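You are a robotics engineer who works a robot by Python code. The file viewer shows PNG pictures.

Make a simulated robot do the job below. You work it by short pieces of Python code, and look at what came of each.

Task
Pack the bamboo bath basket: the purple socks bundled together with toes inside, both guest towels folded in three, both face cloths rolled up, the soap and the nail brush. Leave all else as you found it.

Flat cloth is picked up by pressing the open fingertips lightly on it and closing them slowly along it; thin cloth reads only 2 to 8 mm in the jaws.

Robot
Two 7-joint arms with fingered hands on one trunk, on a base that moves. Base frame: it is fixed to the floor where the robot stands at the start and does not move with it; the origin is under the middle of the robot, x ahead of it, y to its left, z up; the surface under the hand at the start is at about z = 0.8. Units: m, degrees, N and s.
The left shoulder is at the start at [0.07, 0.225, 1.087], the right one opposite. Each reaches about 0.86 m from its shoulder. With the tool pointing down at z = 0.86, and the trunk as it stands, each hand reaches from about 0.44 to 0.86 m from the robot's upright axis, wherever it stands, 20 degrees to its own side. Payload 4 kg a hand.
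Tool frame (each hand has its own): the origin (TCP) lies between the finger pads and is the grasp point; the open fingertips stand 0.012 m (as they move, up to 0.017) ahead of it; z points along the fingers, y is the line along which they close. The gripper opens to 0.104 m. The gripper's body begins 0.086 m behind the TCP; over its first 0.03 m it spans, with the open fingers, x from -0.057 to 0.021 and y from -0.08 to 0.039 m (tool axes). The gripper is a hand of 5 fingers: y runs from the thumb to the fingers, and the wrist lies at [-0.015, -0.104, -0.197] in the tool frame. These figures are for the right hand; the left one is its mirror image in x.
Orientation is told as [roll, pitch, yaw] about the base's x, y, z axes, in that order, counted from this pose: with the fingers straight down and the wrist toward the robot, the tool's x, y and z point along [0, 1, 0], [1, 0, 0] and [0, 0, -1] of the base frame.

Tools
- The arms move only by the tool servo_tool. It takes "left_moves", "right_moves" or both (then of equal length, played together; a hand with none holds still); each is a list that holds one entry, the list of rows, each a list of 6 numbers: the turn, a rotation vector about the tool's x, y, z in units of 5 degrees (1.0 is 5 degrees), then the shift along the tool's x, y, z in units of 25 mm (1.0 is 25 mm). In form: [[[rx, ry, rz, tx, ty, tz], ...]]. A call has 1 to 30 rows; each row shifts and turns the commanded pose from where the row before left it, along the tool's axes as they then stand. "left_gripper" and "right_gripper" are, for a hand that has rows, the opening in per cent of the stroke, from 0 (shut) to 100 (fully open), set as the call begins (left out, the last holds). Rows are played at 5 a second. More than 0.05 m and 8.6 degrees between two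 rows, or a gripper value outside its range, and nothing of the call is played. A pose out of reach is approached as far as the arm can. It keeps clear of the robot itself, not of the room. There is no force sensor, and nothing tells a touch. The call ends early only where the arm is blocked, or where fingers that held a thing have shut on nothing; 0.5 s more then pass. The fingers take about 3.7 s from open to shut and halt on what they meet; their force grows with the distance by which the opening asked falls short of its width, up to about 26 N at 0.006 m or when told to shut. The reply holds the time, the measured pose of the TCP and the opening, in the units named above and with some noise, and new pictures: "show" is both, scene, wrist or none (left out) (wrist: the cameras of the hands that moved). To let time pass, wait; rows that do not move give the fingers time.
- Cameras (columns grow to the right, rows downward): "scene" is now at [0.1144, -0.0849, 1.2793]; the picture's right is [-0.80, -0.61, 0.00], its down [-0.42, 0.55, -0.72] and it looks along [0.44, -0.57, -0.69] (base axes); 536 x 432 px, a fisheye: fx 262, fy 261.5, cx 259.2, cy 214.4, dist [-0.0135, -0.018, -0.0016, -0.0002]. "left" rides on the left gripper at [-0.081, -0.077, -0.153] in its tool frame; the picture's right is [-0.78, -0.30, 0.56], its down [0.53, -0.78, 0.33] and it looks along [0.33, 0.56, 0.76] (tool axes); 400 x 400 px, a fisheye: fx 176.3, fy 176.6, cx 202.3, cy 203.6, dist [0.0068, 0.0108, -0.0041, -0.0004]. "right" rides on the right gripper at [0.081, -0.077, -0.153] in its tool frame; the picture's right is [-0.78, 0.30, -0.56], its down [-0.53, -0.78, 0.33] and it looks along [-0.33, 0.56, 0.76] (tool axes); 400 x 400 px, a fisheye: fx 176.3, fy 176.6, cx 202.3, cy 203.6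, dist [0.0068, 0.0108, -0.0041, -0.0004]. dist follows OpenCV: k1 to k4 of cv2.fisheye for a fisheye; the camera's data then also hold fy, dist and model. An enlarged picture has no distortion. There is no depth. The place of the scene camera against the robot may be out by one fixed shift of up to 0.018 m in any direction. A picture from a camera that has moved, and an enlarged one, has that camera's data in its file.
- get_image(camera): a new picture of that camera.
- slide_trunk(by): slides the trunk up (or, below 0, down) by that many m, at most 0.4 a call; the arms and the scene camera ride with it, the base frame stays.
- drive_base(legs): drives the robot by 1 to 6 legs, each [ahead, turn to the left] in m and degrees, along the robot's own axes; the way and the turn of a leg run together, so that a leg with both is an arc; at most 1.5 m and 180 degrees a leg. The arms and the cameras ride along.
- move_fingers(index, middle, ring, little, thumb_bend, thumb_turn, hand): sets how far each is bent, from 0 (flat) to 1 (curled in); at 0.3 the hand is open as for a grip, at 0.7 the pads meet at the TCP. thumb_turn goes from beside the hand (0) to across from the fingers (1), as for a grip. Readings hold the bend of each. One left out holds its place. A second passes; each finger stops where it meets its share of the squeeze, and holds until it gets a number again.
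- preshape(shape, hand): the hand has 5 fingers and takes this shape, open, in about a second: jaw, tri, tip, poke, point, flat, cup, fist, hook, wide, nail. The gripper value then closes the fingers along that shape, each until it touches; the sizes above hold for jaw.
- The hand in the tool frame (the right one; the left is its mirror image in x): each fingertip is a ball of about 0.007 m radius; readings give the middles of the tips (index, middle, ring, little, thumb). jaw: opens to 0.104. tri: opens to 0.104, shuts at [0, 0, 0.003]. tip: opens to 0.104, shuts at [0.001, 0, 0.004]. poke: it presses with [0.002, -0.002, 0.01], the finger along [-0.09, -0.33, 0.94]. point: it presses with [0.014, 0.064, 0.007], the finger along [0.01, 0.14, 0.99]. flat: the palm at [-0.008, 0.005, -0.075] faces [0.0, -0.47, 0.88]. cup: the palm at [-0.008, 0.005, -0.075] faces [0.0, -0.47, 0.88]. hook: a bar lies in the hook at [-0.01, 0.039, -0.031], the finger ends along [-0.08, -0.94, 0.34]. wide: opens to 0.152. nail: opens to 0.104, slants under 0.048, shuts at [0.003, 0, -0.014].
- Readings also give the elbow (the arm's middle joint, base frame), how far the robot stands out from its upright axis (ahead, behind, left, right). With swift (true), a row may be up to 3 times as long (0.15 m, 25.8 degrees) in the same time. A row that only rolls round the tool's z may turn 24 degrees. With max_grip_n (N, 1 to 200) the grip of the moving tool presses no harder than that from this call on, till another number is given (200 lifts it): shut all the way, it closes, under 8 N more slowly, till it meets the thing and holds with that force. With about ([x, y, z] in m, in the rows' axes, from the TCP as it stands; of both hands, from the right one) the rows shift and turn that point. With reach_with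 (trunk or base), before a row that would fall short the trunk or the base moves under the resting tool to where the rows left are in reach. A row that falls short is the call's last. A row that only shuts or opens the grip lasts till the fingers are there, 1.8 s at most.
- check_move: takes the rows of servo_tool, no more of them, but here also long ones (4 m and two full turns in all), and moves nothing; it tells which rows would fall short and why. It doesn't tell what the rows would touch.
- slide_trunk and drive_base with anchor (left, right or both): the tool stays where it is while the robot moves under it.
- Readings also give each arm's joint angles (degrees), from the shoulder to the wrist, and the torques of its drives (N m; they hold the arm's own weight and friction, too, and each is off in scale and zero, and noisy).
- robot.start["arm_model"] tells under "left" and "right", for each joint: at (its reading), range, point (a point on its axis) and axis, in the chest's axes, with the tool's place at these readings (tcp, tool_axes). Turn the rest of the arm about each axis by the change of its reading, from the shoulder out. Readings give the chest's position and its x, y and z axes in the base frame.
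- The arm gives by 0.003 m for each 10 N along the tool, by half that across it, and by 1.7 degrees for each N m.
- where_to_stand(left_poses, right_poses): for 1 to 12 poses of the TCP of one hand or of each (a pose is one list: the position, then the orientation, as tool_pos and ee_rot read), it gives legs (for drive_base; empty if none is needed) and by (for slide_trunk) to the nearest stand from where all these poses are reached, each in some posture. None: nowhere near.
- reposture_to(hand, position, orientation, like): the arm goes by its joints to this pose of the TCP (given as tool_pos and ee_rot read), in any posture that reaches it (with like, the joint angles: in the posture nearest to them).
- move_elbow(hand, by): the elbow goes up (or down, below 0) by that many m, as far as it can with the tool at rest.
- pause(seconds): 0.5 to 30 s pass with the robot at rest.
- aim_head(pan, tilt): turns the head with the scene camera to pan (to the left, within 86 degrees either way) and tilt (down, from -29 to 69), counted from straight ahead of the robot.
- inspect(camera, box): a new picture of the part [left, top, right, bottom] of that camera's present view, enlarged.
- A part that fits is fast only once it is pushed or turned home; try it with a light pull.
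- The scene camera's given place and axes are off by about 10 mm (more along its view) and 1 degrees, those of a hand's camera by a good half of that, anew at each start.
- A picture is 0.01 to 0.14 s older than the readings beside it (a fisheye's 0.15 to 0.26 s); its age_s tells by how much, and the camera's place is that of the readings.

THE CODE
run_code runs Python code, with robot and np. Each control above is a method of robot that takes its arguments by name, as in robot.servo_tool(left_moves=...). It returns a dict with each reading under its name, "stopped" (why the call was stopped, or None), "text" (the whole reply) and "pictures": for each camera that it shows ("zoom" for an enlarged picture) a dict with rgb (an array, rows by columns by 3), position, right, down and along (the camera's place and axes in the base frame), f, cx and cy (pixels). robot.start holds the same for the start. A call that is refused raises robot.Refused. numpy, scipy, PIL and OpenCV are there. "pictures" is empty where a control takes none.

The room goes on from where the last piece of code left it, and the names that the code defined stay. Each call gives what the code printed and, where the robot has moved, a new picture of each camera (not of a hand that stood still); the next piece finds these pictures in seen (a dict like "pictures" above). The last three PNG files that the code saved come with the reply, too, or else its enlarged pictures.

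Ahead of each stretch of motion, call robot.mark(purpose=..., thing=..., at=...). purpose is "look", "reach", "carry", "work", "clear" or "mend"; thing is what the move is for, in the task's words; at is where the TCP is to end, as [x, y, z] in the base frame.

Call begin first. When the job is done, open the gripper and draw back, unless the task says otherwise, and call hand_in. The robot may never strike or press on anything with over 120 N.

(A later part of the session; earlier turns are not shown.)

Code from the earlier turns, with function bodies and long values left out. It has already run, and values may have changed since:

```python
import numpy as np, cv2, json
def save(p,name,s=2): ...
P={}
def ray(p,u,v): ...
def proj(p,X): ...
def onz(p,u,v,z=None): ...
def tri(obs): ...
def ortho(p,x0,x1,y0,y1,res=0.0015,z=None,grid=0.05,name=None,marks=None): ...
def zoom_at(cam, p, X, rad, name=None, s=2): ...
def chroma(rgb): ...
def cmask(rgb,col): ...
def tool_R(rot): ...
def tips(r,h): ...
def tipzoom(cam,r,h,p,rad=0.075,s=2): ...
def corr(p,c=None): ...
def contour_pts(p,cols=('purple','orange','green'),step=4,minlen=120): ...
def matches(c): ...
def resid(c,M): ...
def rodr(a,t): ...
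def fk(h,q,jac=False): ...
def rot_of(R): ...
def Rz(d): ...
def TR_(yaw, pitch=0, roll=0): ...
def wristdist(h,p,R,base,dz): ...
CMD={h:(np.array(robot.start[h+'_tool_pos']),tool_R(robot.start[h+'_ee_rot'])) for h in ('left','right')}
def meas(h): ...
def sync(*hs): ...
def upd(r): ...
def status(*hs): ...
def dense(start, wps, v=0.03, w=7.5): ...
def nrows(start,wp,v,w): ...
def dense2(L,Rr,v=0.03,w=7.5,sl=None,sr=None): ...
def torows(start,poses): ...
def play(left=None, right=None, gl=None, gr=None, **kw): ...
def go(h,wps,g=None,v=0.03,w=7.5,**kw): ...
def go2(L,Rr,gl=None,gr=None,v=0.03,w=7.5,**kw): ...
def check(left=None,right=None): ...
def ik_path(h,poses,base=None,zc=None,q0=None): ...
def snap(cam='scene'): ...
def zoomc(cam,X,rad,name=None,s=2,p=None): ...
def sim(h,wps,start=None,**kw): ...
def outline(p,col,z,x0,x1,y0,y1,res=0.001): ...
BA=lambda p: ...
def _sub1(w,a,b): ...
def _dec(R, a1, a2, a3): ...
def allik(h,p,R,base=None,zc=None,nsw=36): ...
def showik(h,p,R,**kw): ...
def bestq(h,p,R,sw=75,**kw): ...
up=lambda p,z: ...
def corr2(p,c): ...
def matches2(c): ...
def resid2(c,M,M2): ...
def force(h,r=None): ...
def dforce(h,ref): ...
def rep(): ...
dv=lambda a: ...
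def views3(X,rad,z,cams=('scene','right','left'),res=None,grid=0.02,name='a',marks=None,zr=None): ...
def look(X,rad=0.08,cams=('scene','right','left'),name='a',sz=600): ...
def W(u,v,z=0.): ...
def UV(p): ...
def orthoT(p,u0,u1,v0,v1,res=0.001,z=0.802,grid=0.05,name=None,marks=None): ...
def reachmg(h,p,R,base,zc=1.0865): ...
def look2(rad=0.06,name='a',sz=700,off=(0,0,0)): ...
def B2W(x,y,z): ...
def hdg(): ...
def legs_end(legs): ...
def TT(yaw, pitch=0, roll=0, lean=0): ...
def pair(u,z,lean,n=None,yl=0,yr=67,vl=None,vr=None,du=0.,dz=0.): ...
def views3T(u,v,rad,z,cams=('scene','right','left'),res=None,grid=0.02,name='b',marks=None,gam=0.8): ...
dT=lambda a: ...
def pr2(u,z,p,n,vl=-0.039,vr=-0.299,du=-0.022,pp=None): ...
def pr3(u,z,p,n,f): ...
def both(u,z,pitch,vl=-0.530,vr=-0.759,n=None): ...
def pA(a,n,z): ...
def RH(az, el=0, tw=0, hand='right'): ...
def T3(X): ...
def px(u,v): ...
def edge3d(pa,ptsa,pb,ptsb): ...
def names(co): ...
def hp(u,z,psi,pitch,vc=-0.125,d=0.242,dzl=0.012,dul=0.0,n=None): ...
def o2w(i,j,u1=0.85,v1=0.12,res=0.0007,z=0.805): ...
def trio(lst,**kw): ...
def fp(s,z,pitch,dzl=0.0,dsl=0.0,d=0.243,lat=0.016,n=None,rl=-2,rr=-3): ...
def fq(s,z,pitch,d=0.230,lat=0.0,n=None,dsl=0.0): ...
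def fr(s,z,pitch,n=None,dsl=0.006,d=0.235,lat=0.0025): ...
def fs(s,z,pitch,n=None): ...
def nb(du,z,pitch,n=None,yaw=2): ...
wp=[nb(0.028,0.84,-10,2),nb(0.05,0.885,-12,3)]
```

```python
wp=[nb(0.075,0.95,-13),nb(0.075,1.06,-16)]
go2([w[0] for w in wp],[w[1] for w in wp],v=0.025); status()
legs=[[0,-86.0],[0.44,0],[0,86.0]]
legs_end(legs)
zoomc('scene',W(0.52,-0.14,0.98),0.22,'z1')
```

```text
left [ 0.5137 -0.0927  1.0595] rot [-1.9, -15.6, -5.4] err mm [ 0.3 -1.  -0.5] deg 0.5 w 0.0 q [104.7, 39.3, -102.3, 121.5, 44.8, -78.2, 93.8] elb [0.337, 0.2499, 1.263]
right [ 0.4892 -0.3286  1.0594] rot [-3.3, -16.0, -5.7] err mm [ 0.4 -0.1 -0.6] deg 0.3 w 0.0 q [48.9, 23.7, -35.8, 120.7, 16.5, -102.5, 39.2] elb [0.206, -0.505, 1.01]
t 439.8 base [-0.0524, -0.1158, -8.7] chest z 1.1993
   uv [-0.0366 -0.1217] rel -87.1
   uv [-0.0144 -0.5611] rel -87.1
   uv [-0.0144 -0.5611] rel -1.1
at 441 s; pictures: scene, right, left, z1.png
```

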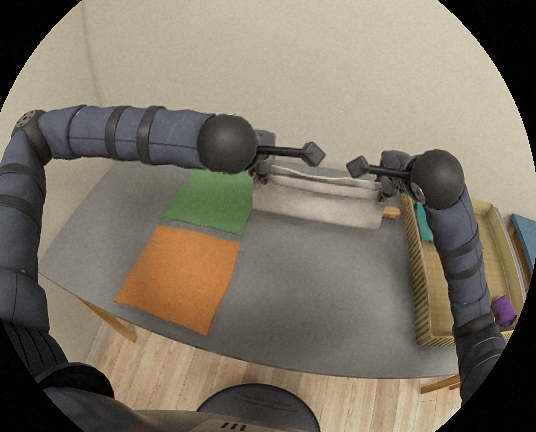

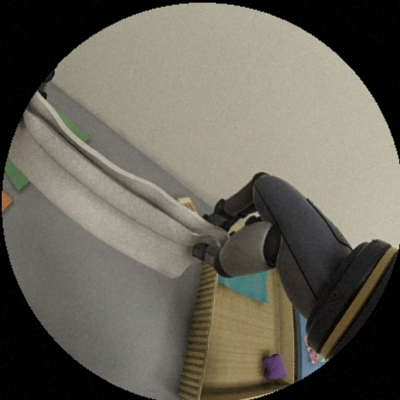

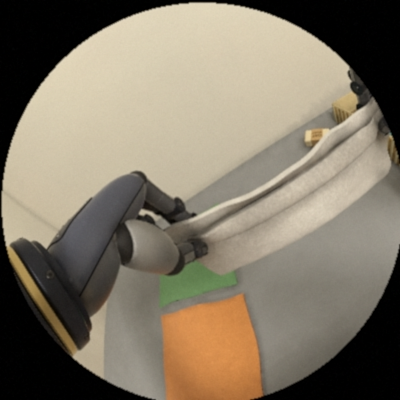

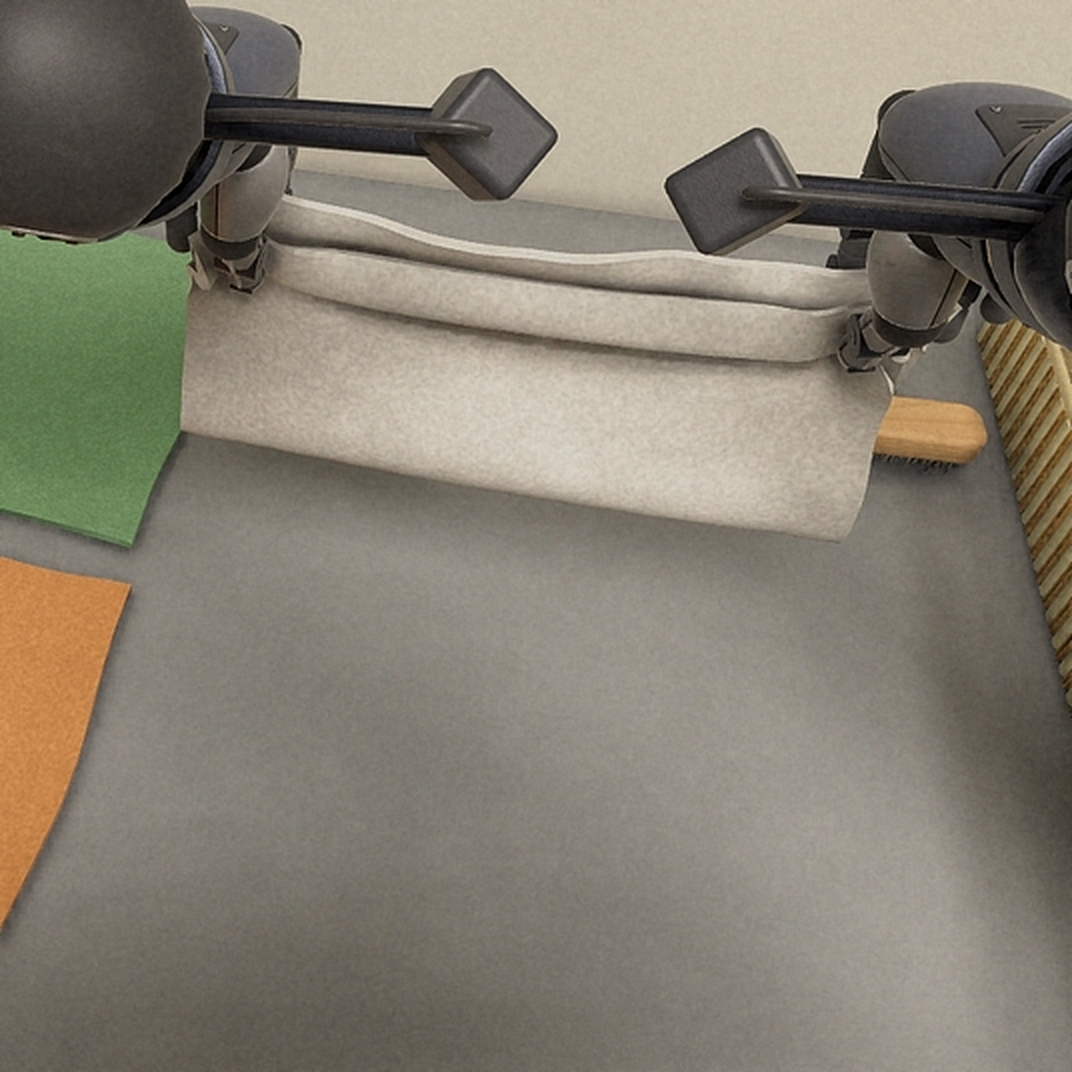

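```python
r=robot.drive_base(legs=legs); upd(r); sync(); status(); print(r['stopped'])
for h in ('left','right'): print(h, T3(CMD[h][0]))
orthoT(snap('right'),0.25,0.92,-0.97,-0.37,res=0.001,z=0.812,name='o2')
orthoT(snap('scene'),0.25,0.92,-0.97,-0.37,res=0.001,z=0.872,name='o1')
orthoT(snap('left'),0.25,0.92,-0.97,-0.37,res=0.001,z=0.872,name='o3')
```

```text
left [ 0.4719 -0.5381  1.0588] rot [-1.9, -15.8, -6.8] err mm [0. 0. 0.] deg 0.0 w 0.0 q [105.1, 39.4, -102.9, 121.8, 44.5, -78.0, 94.4] elb [0.303, -0.191, 1.264]
right [ 0.442  -0.7732  1.0586] rot [-3.2, -15.9, -6.7] err mm [0. 0. 0.] deg 0.0 w 0.0 q [48.7, 23.7, -35.6, 120.7, 16.8, -102.3, 39.0] elb [0.154, -0.943, 1.009]
t 452.7 base [-0.0923, -0.548, -10.0] chest z 1.1991
None
left [ 0.5389 -0.471   1.0588]
right [ 0.5404 -0.708   1.0586]
at 453 s; pictures: scene, right, left, o2.png, o1.png, o3.png
```

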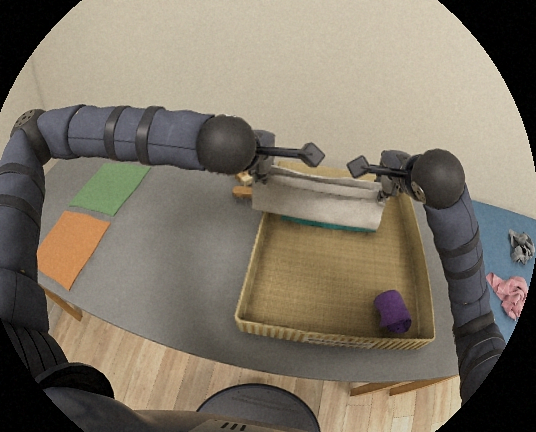

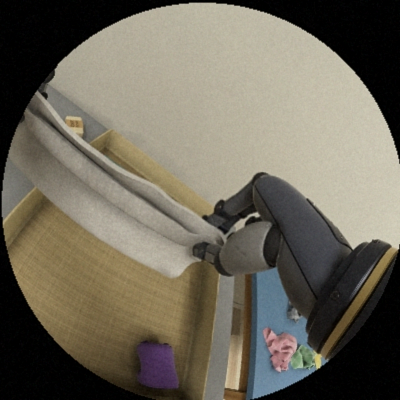

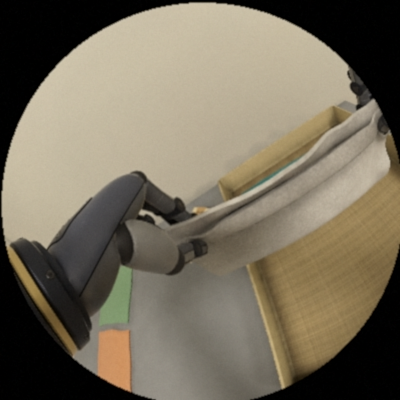

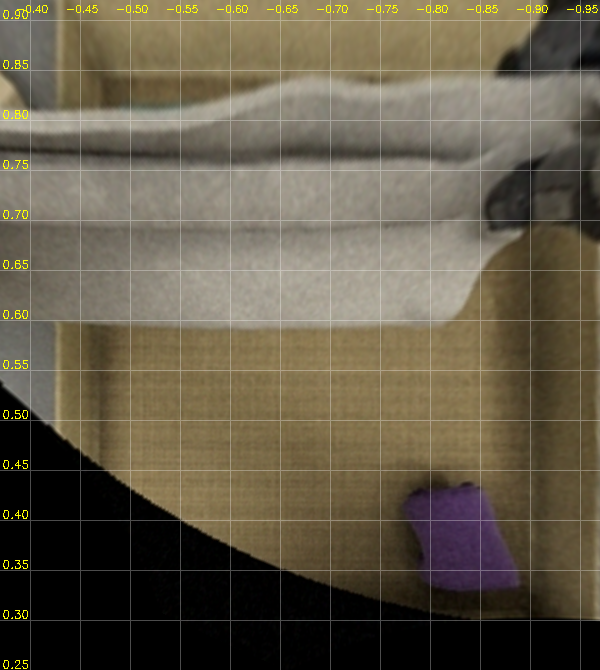

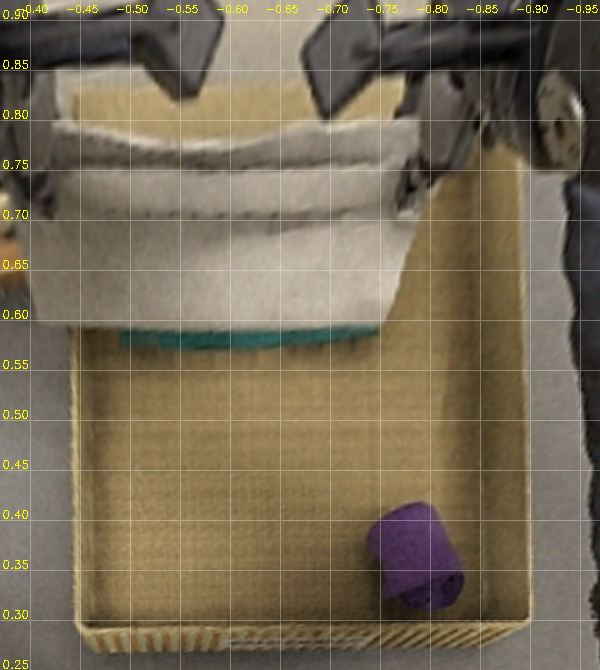

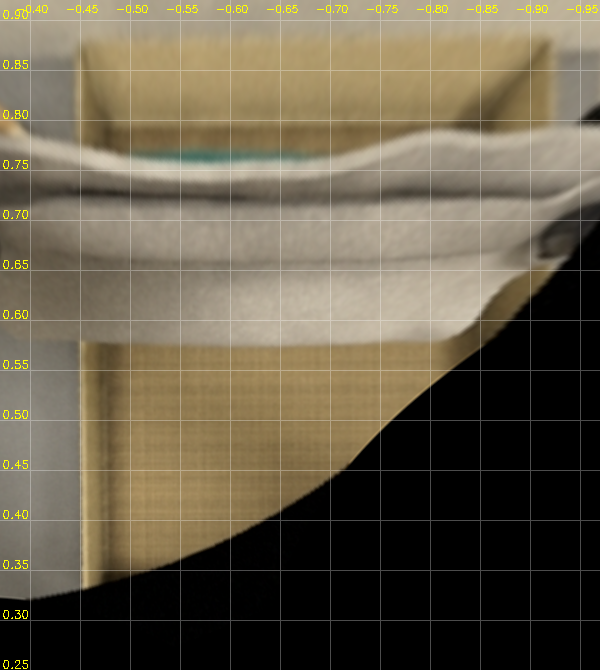

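```python
def b2(u,z,pitch,n=None):
    l=(W(u,-0.528,z),TT(0,pitch,-2)); r=(W(u+0.001,-0.766,z),TT(0,pitch,-3))
    if n: l=l+(n,); r=r+(n,)
    return l,r
wp=[b2(0.595,1.01,-18),b2(0.622,0.958,-20)]
wp2=[b2(0.613,0.940,-22),b2(0.572,0.926,-26),b2(0.535,0.896,-27),b2(0.509,0.857,-25),b2(0.497,0.830,-22)]
check([w[0] for w in wp+wp2],[w[1] for w in wp+wp2])
go2([w[0] for w in wp],[w[1] for w in wp],v=0.02); status()
zoomc('scene',W(0.60,-0.65,0.86),0.25,'z1')
```

```text
every row is in reach
left fingertips at the last pose, as now bent (base frame): [[0.431, -0.596, 0.829], [0.433, -0.58, 0.829], [0.427, -0.561, 0.828], [0.426, -0.546, 0.841], [0.413, -0.589, 0.823]]
right fingertips at the last pose, as now bent (base frame): [[0.402, -0.819, 0.828], [0.4, -0.837, 0.829], [0.387, -0.851, 0.831], [0.383, -0.865, 0.844], [0.384, -0.824, 0.822]]
left [ 0.547  -0.6051  0.9581] rot [-2.2, -19.9, -7.6] err mm [0.3 0.5 0.1] deg 0.2 w 0.0 q [91.7, 25.3, -108.4, 99.9, 27.7, -67.9, 99.8] elb [0.338, -0.269, 1.202]
right [ 0.5156 -0.8413  0.958 ] rot [-3.0, -19.8, -7.8] err mm [-0.6  0.4  0. ] deg 0.3 w 0.0 q [38.3, 28.5, -34.1, 104.1, 11.3, -73.0, 35.7] elb [0.105, -0.96, 0.978]
t 455.6 base [-0.0923, -0.548, -10.0] chest z 1.1991
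at 456 s; pictures: scene, right, left, z1.png
```

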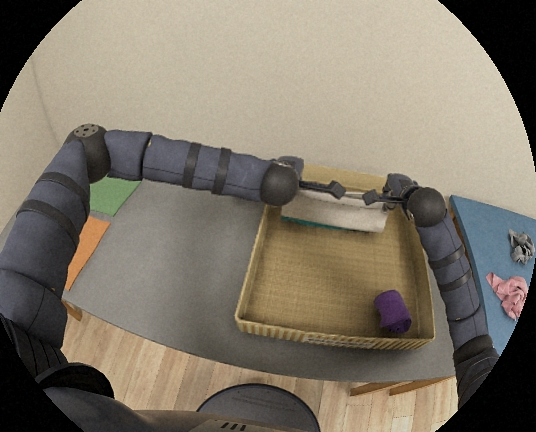

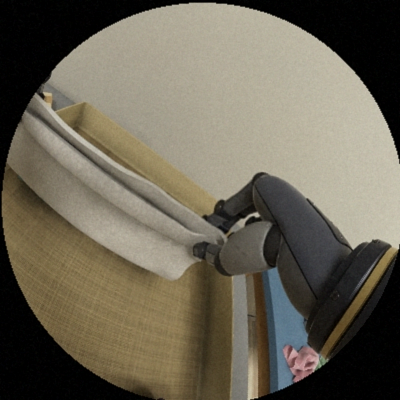

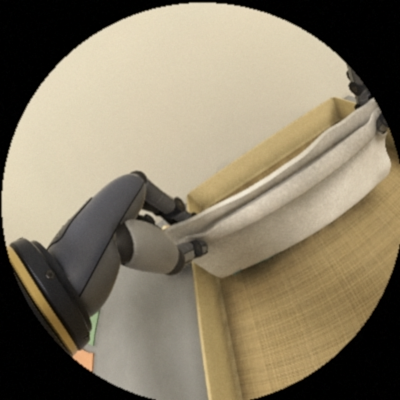

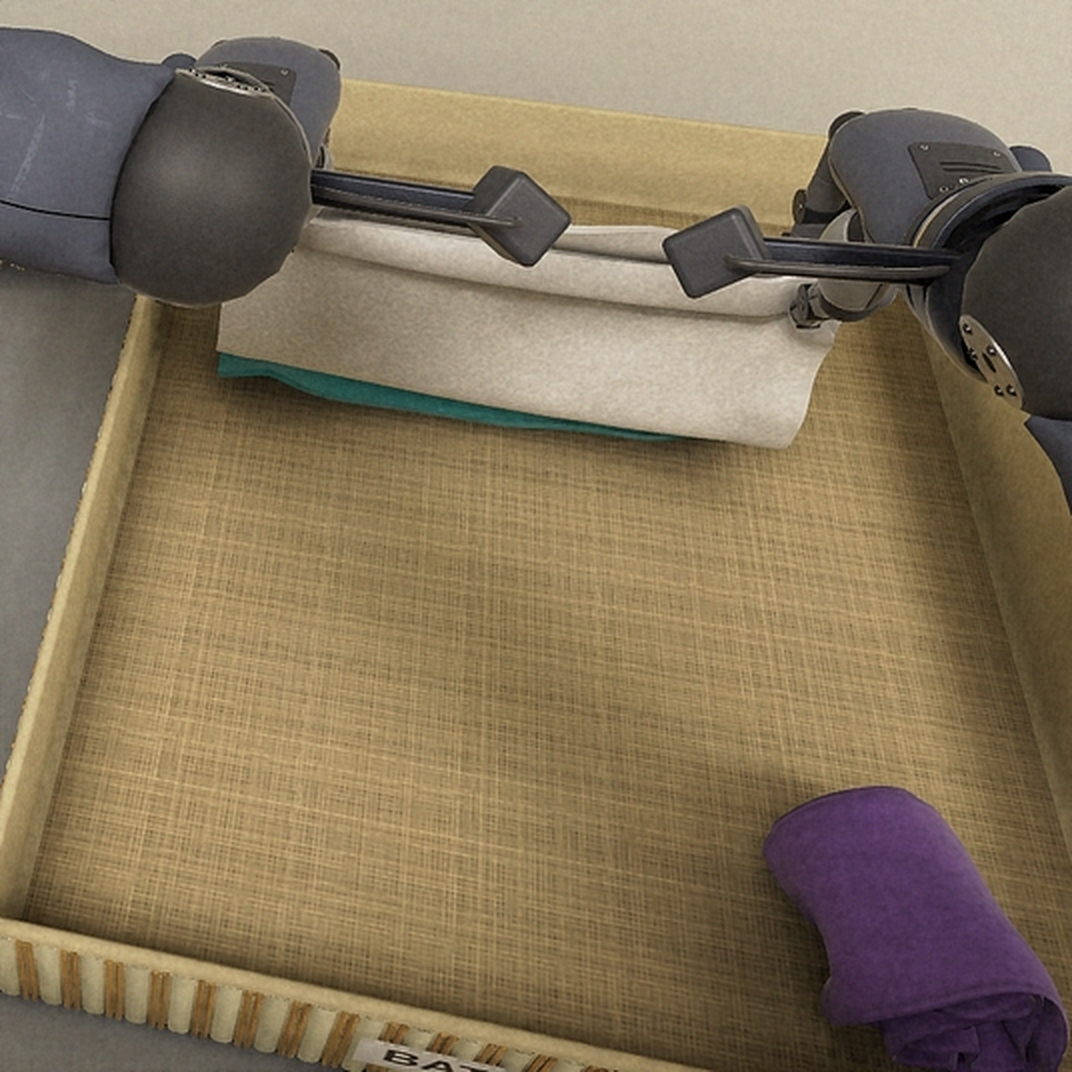

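```python
zs=zoomc('scene',W(0.60,-0.65,0.86),0.25); pl=snap('left'); pr=snap('right')
X1,e=tri([(zs,*px(218,352)),(pl,221,277)]); print(T3(X1),e)
X2,e=tri([(zs,*px(788,447)),(pr,177,278)]); print(T3(X2),e)
```

```text
[ 0.6119 -0.5027  0.8732] [array([-1.9, -4.9]), array([3.3, 2.1])]
[ 0.6151 -0.7953  0.8595] [array([ 4.7, -2.2]), array([-3.2,  0.3])]
at 456 s; pictures: 873_zoom.png
```

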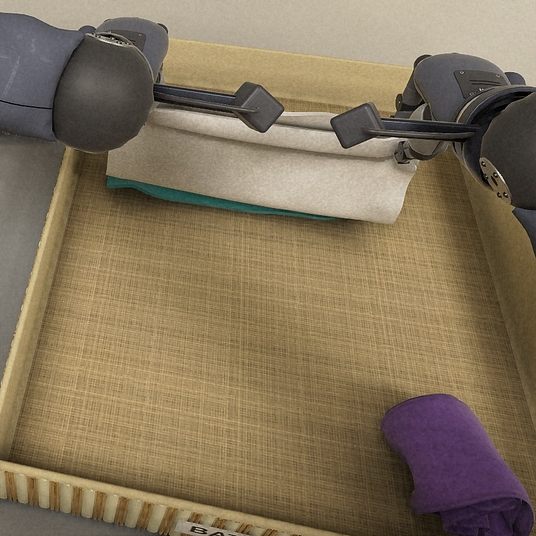

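```python
wp=[b2(0.627,0.934,-21),b2(0.614,0.921,-22),b2(0.574,0.909,-26),b2(0.543,0.885,-27),b2(0.521,0.854,-26),b2(0.510,0.831,-25)]
go2([w[0] for w in wp],[w[1] for w in wp],v=0.014); status()
zoomc('scene',W(0.58,-0.65,0.82),0.25,'z1')
look2(0.1,'a')
```

```text
left [ 0.4356 -0.5904  0.8321] rot [-1.8, -25.2, -7.7] err mm [-0.1  0.4  1.1] deg 0.3 w 0.0 q [74.6, 23.2, -118.2, 110.5, 0.6, -84.8, 117.8] elb [0.326, -0.277, 1.107]
right [ 0.4051 -0.8262  0.8317] rot [-3.0, -25.3, -7.5] err mm [-0.1  0.7  0.7] deg 0.3 w 0.0 q [8.5, 34.6, -34.6, 116.2, -12.9, -56.6, 50.7] elb [-0.037, -0.966, 0.926]
t 459.3 base [-0.0923, -0.548, -10.0] chest z 1.1983
at 460 s; pictures: scene, right, left, z1.png, a.png
```

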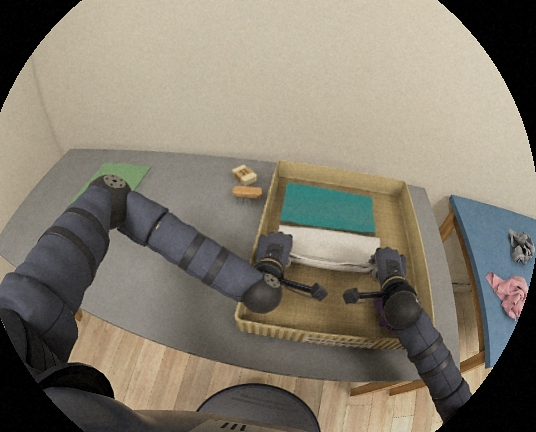

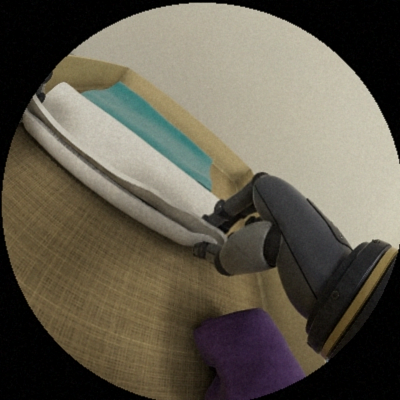

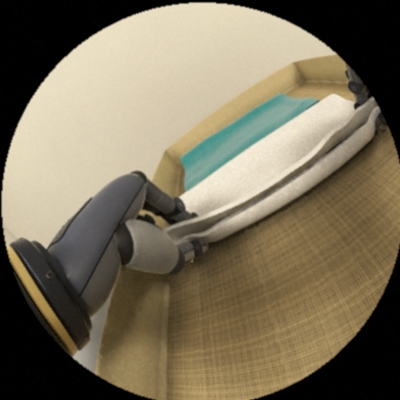

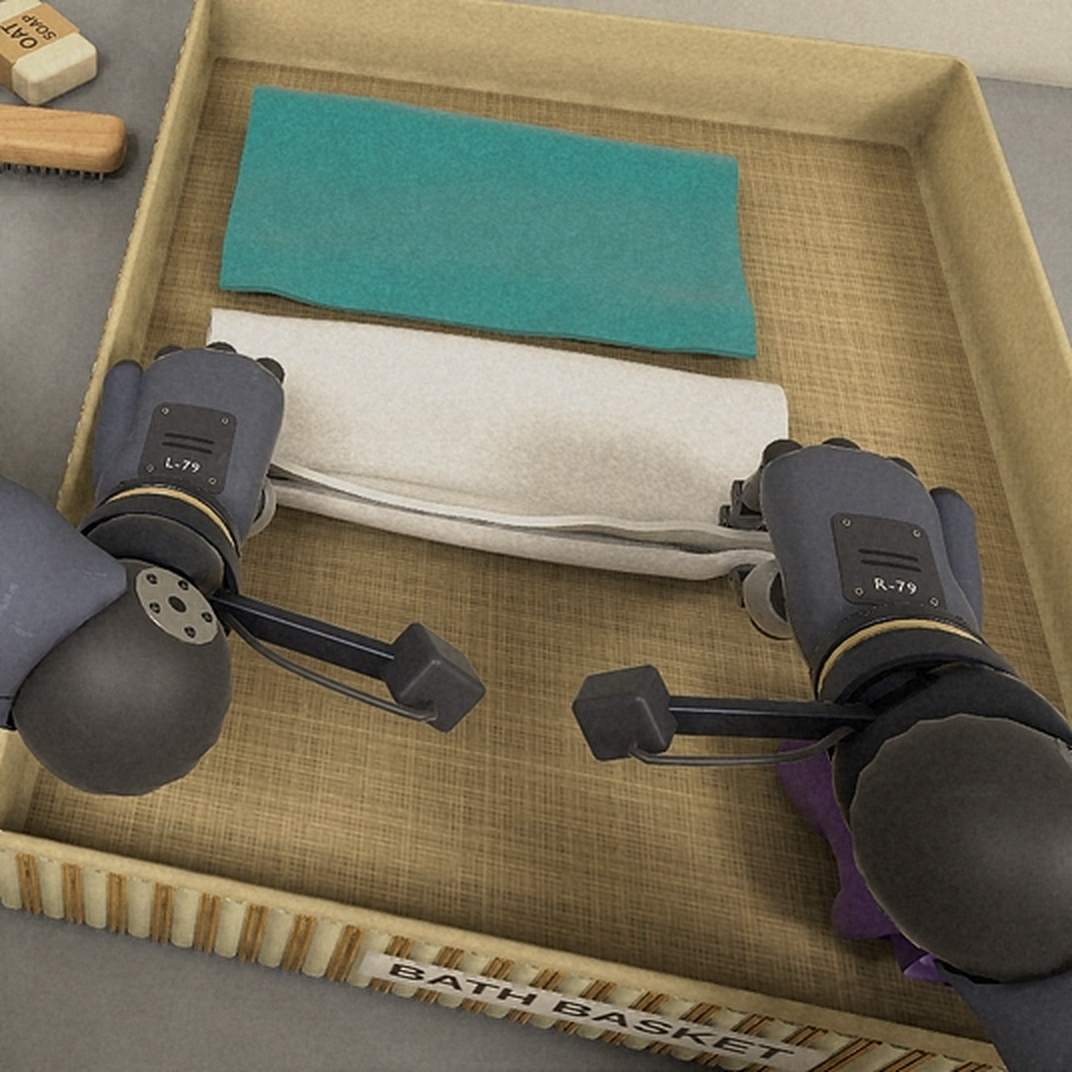

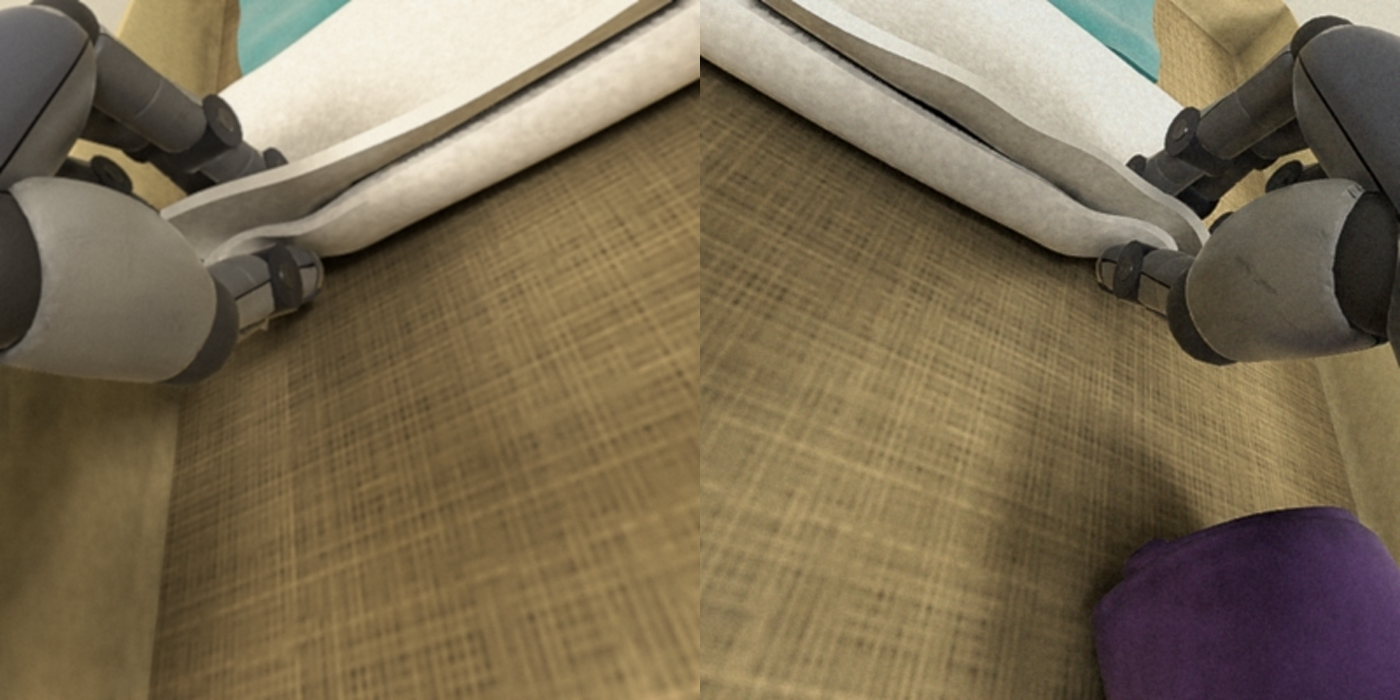

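```python
robot.mark(purpose='clear',thing='folded white guest towel',at=[float(x) for x in b2(0.49,0.855,-16)[1][0]])
wp=[b2(0.503,0.833,-23,n=3),b2(0.491,0.839,-19,n=5),b2(0.489,0.856,-16,n=2)]
go2([w[0] for w in wp],[w[1] for w in wp],gl=0.062,gr=0.062); status()
zoomc('scene',W(0.56,-0.65,0.82),0.22,'z1')
look2(0.1,'a',off=(0,0,-0.02))
```

```text
left [ 0.4145 -0.588   0.8566] rot [-2.1, -16.0, -7.6] err mm [-0.4  0.   0.6] deg 0.1 w 0.0616 q [78.7, 25.8, -113.7, 116.3, 14.0, -83.4, 112.8] elb [0.33, -0.264, 1.131]
right [ 0.385  -0.8246  0.8562] rot [-3.3, -16.0, -7.5] err mm [ 0.6 -0.5  0.2] deg 0.3 w 0.0608 q [14.1, 37.0, -34.9, 121.9, 0.9, -70.9, 45.4] elb [-0.015, -0.982, 0.94]
t 462.7 base [-0.0923, -0.548, -10.0] chest z 1.1989
at 463 s; pictures: scene, right, left, z1.png, a.png
```

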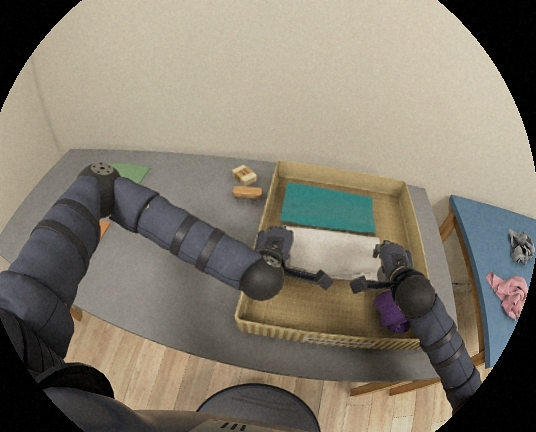

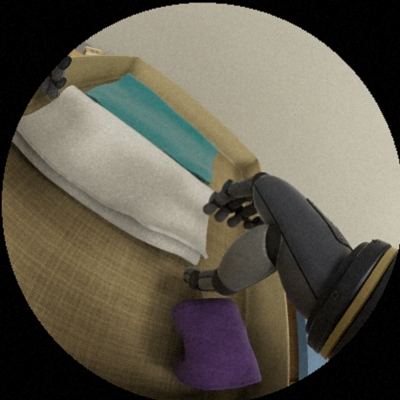

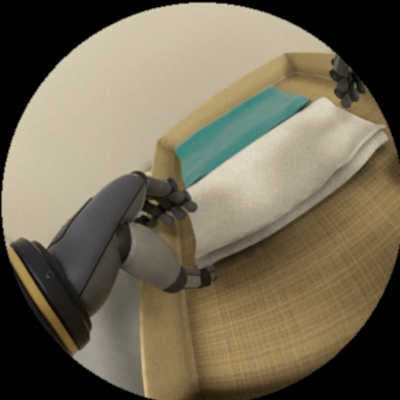

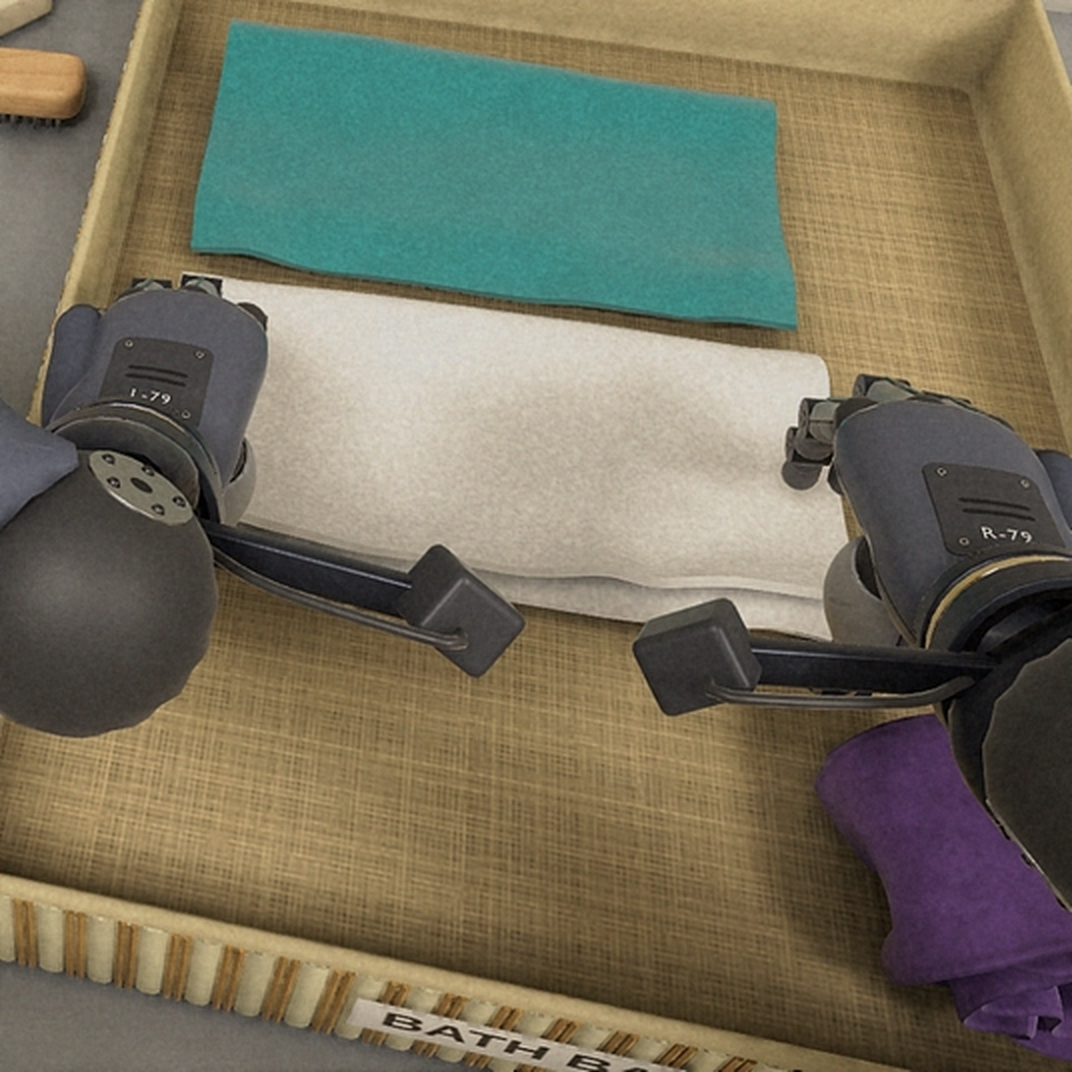

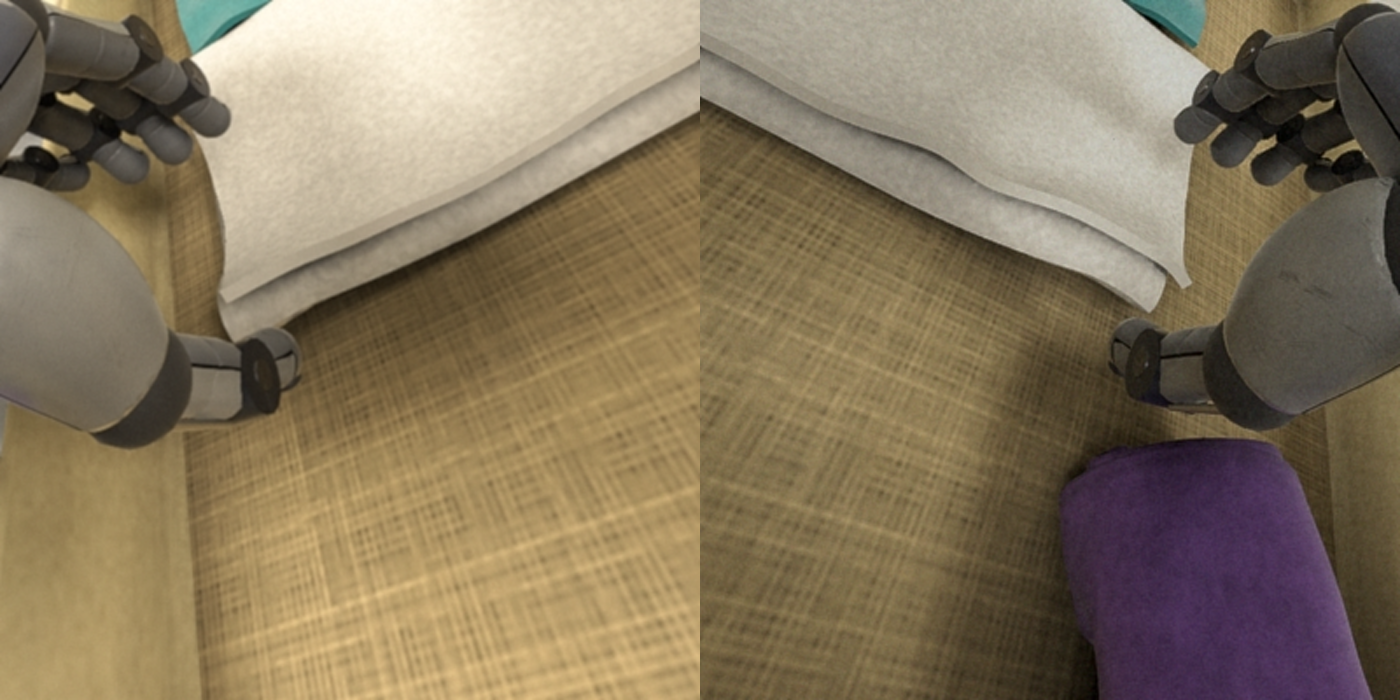

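```python
robot.mark(purpose='clear',thing='folded white guest towel',at=[float(x) for x in W(0.47,-0.70,1.0)])
L=[(W(0.485,-0.528,0.92),TT(0,-12,-2)),(W(0.48,-0.43,1.0),TT(-2,-6,-2))]
Rr=[(W(0.485,-0.766,0.92),TT(0,-12,-3)),(W(0.47,-0.72,1.0),TT(-2,-6,-3))]
go2(L,Rr,gl=0.033,gr=0.033,v=0.035); status()
zoomc('scene',W(0.58,-0.66,0.82),0.3,'z1')
save(P['s1'],'s1')
```

```text
left [ 0.419  -0.488   1.0004] rot [-2.2, -6.2, -9.6] err mm [0.1 1.7 0.4] deg 0.3 w 0.0312 q [99.7, 50.2, -103.8, 130.6, 46.7, -74.9, 90.0] elb [0.276, -0.139, 1.232]
right [ 0.3707 -0.7762  1.    ] rot [-3.0, -6.1, -9.5] err mm [ 0.1 -0.4  0. ] deg 0.1 w 0.0335 q [38.9, 25.2, -33.9, 129.4, 17.7, -111.5, 42.0] elb [0.115, -0.945, 0.973]
t 464.8 base [-0.0923, -0.548, -10.0] chest z 1.1985
at 465 s; pictures: scene, right, left, z1.png, s1.png
```

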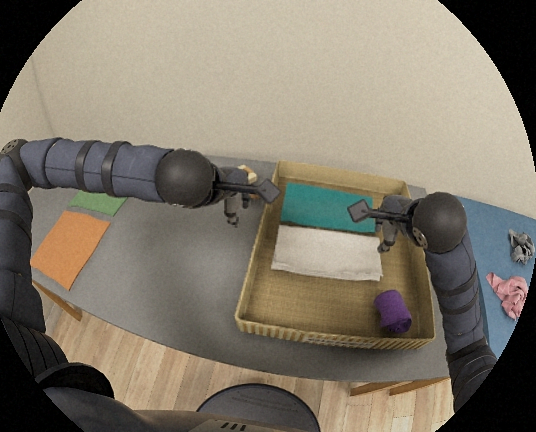

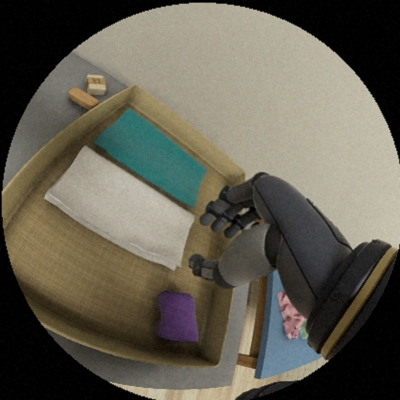

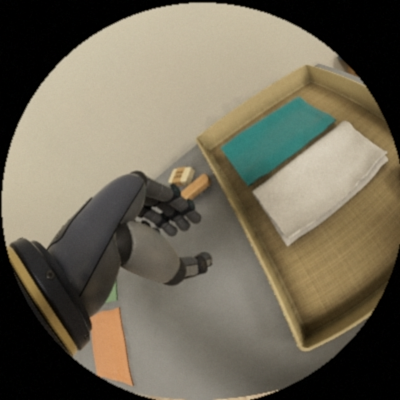

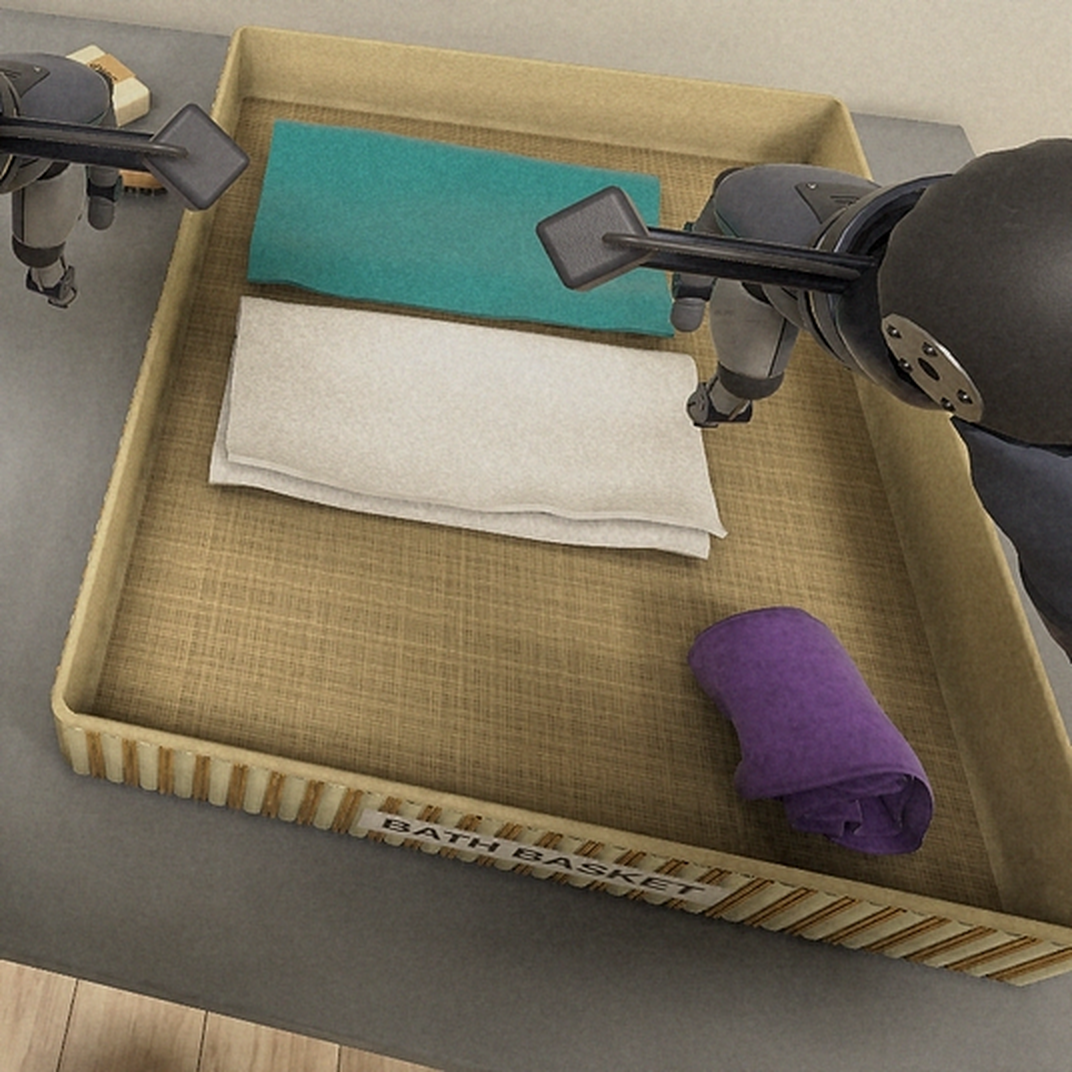

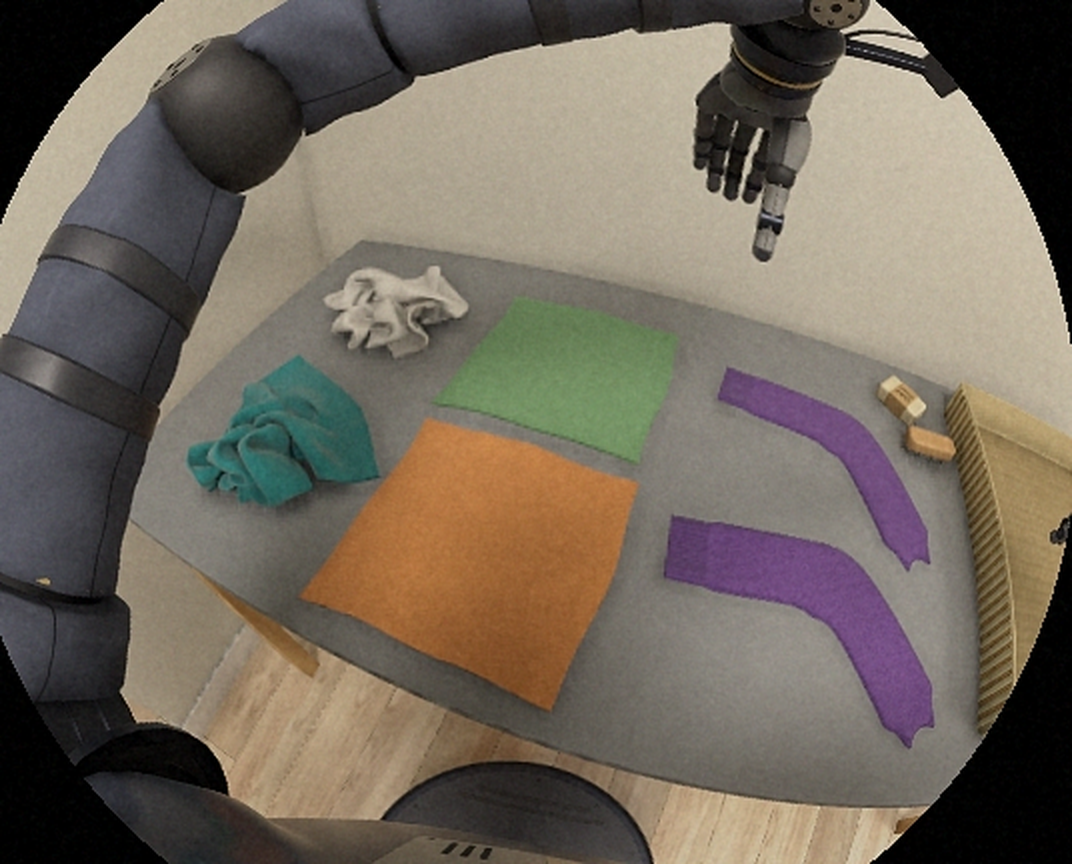

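```python
p=P['s1']
print(p.keys())
pc=p if 'cam' in p else dict(p,cam='scene')
for q in ((245,630),(215,688),(190,732)):
    print(T3(onz(p,q[0]/2,q[1]/2,0.0)))
for q in ((131,520),(362,240),(315,675)):
    print(T3(onz(p,q[0]/2,q[1]/2,0.8)), T3(onz(p,q[0]/2,q[1]/2,0.0)))
```

```text
dict_keys(['position', 'right', 'down', 'along', 'f', 'cx', 'cy', 'fy', 'dist', 'model', 'age_s', 'rgb', 'cam'])
[0.2258 0.8917 0.    ]
[0.0305 0.874  0.    ]
[-0.1277  0.8709  0.    ]
[0.1966 0.6092 0.8   ] [0.2875 1.5657 0.    ]
[0.8906 0.7005 0.8   ] [2.1582 1.8117 0.    ]
[0.1733 0.2652 0.8   ] [0.2247 0.6383 0.    ]
at 465 s; pictures: none, as the robot has not moved
```

```python
def RRl(lean,toe=5,ro=3): return TT(-toe,0,-2+ro*SL,lean)
def RRr(lean,toe=5,ro=3): return TT(toe,0,-3+ro*SR,lean)
# which roll sign leans the hand's top outward?
SL=SR=1
print('left cam v', [np.round(UV(RRl(0,0,ro)@np.array([-0.081,-0.077,-0.153])),3) for ro in (0,5)])
print('right cam v', [np.round(UV(RRr(0,0,ro)@np.array([0.081,-0.077,-0.153])),3) for ro in (0,5)])
for ub in (-0.16,-0.20,-0.24):
    bw=W(ub,0.18,0); base=(bw[0],bw[1],-7.6)
    for zc in (1.12,1.2):
        out=[]
        for (u,z,ln) in ((0.512,0.812,0.5),(0.47,0.82,10),(0.40,0.83,-40),(0.33,0.83,-40),(0.30,0.83,-35),(0.60,0.812,-6),(0.68,0.812,0)):
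            r_=reachmg('right',W(u,0.08,z),TT(5,0,-3,ln),base,zc)
            out.append(None if r_ is None else (r_[2],r_[1][3],r_[1][5]))
        print(ub,zc,out)
```

```text
left cam v [array([-0.077, -0.076]), array([-0.077, -0.089])]
right cam v [array([-0.077,  0.089]), array([-0.077,  0.076])]
-0.16 1.12 [(48, 78, -61), (47, 81, -68), (49, 117, -66), (49, 128, -65), (42, 133, -72), (37, 53, -49), None]
-0.16 1.2 [(45, 70, -53), (47, 75, -61), (51, 106, -58), (49, 116, -56), (51, 122, -62), (32, 42, -40), None]
-0.2 1.12 [(42, 65, -57), (44, 69, -65), (50, 110, -62), (46, 122, -61), (46, 128, -69), (27, 30, -42), None]
-0.2 1.2 [(39, 56, -49), (41, 62, -57), (53, 99, -61), (53, 111, -61), (48, 117, -66), None, None]
-0.24 1.12 [(35, 48, -52), (38, 53, -62), (52, 102, -62), (50, 116, -65), (44, 121, -65), None, None]
-0.24 1.2 [(30, 36, -43), (34, 45, -54), (53, 92, -62), (50, 104, -57), (52, 111, -62), None, None]
at 465 s; pictures: none, as the robot has not moved
```

```python
SL=-1; SR=1
robot.mark(purpose='reach',thing='orange face cloth',at=[float(x) for x in W(0.512,0.08,0.812)])
legs=[[0,101.7],[0.745,0],[0,-99.3]]
legs_end(legs)
r=robot.drive_base(legs=legs[:1]); upd(r); sync(); print(r['stopped'], r['robot x, y, heading'])
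```

```text
uv [-0.019  -0.5554] rel 99.3
   uv [-0.1394  0.1798] rel 99.3
   uv [-0.1394  0.1798] rel 0.0
None [-0.0937, -0.5451, 91.7]
at 469 s; pictures: scene, right, left
```

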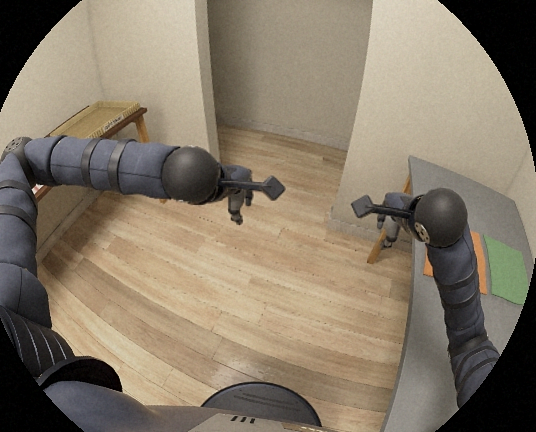

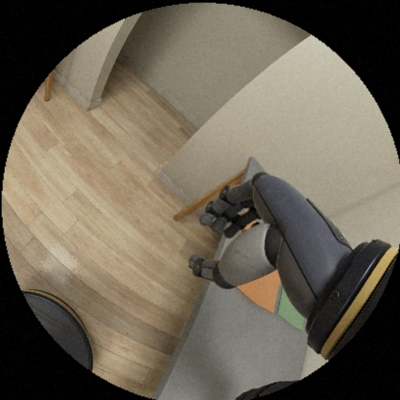

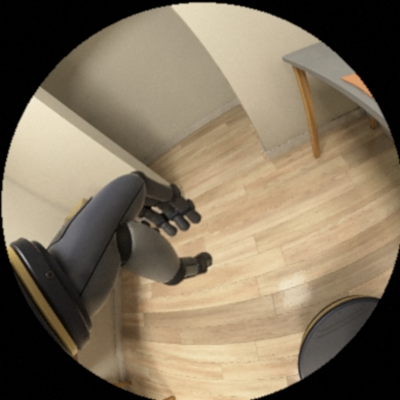

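```python
r=robot.drive_base(legs=legs[1:]); upd(r); sync(); status(); print(r['stopped'])
print(UV(np.array(list(r['robot x, y, heading'][:2])+[0])))
for h in ('left','right'): print(h, T3(CMD[h][0]))
for c,n in (('scene','o1'),('right','o2'),('left','o3')):
    orthoT(snap(c),0.2,0.9,-0.04,0.40,res=0.0008,z=0.806,grid=0.05,name=n)
```

```text
left [0.393  0.2569 0.9999] rot [-2.2, -6.2, -8.4] err mm [0. 0. 0.] deg 0.0 w 0.0312 q [99.4, 50.2, -103.6, 130.6, 46.6, -75.0, 90.0] elb [0.244, 0.603, 1.231]
right [ 0.3509 -0.0317  0.9998] rot [-3.0, -6.1, -8.4] err mm [0. 0. 0.] deg 0.0 w 0.0335 q [38.9, 25.2, -33.9, 129.3, 17.6, -111.5, 42.0] elb [0.099, -0.206, 0.973]
t 477.6 base [-0.1157, 0.1881, -8.8] chest z 1.1985
None
[-0.1396  0.1711]
left [0.3556 0.3066 0.9999]
right [0.352  0.015  0.9998]
at 478 s; pictures: scene, right, left, o1.png, o2.png, o3.png
```

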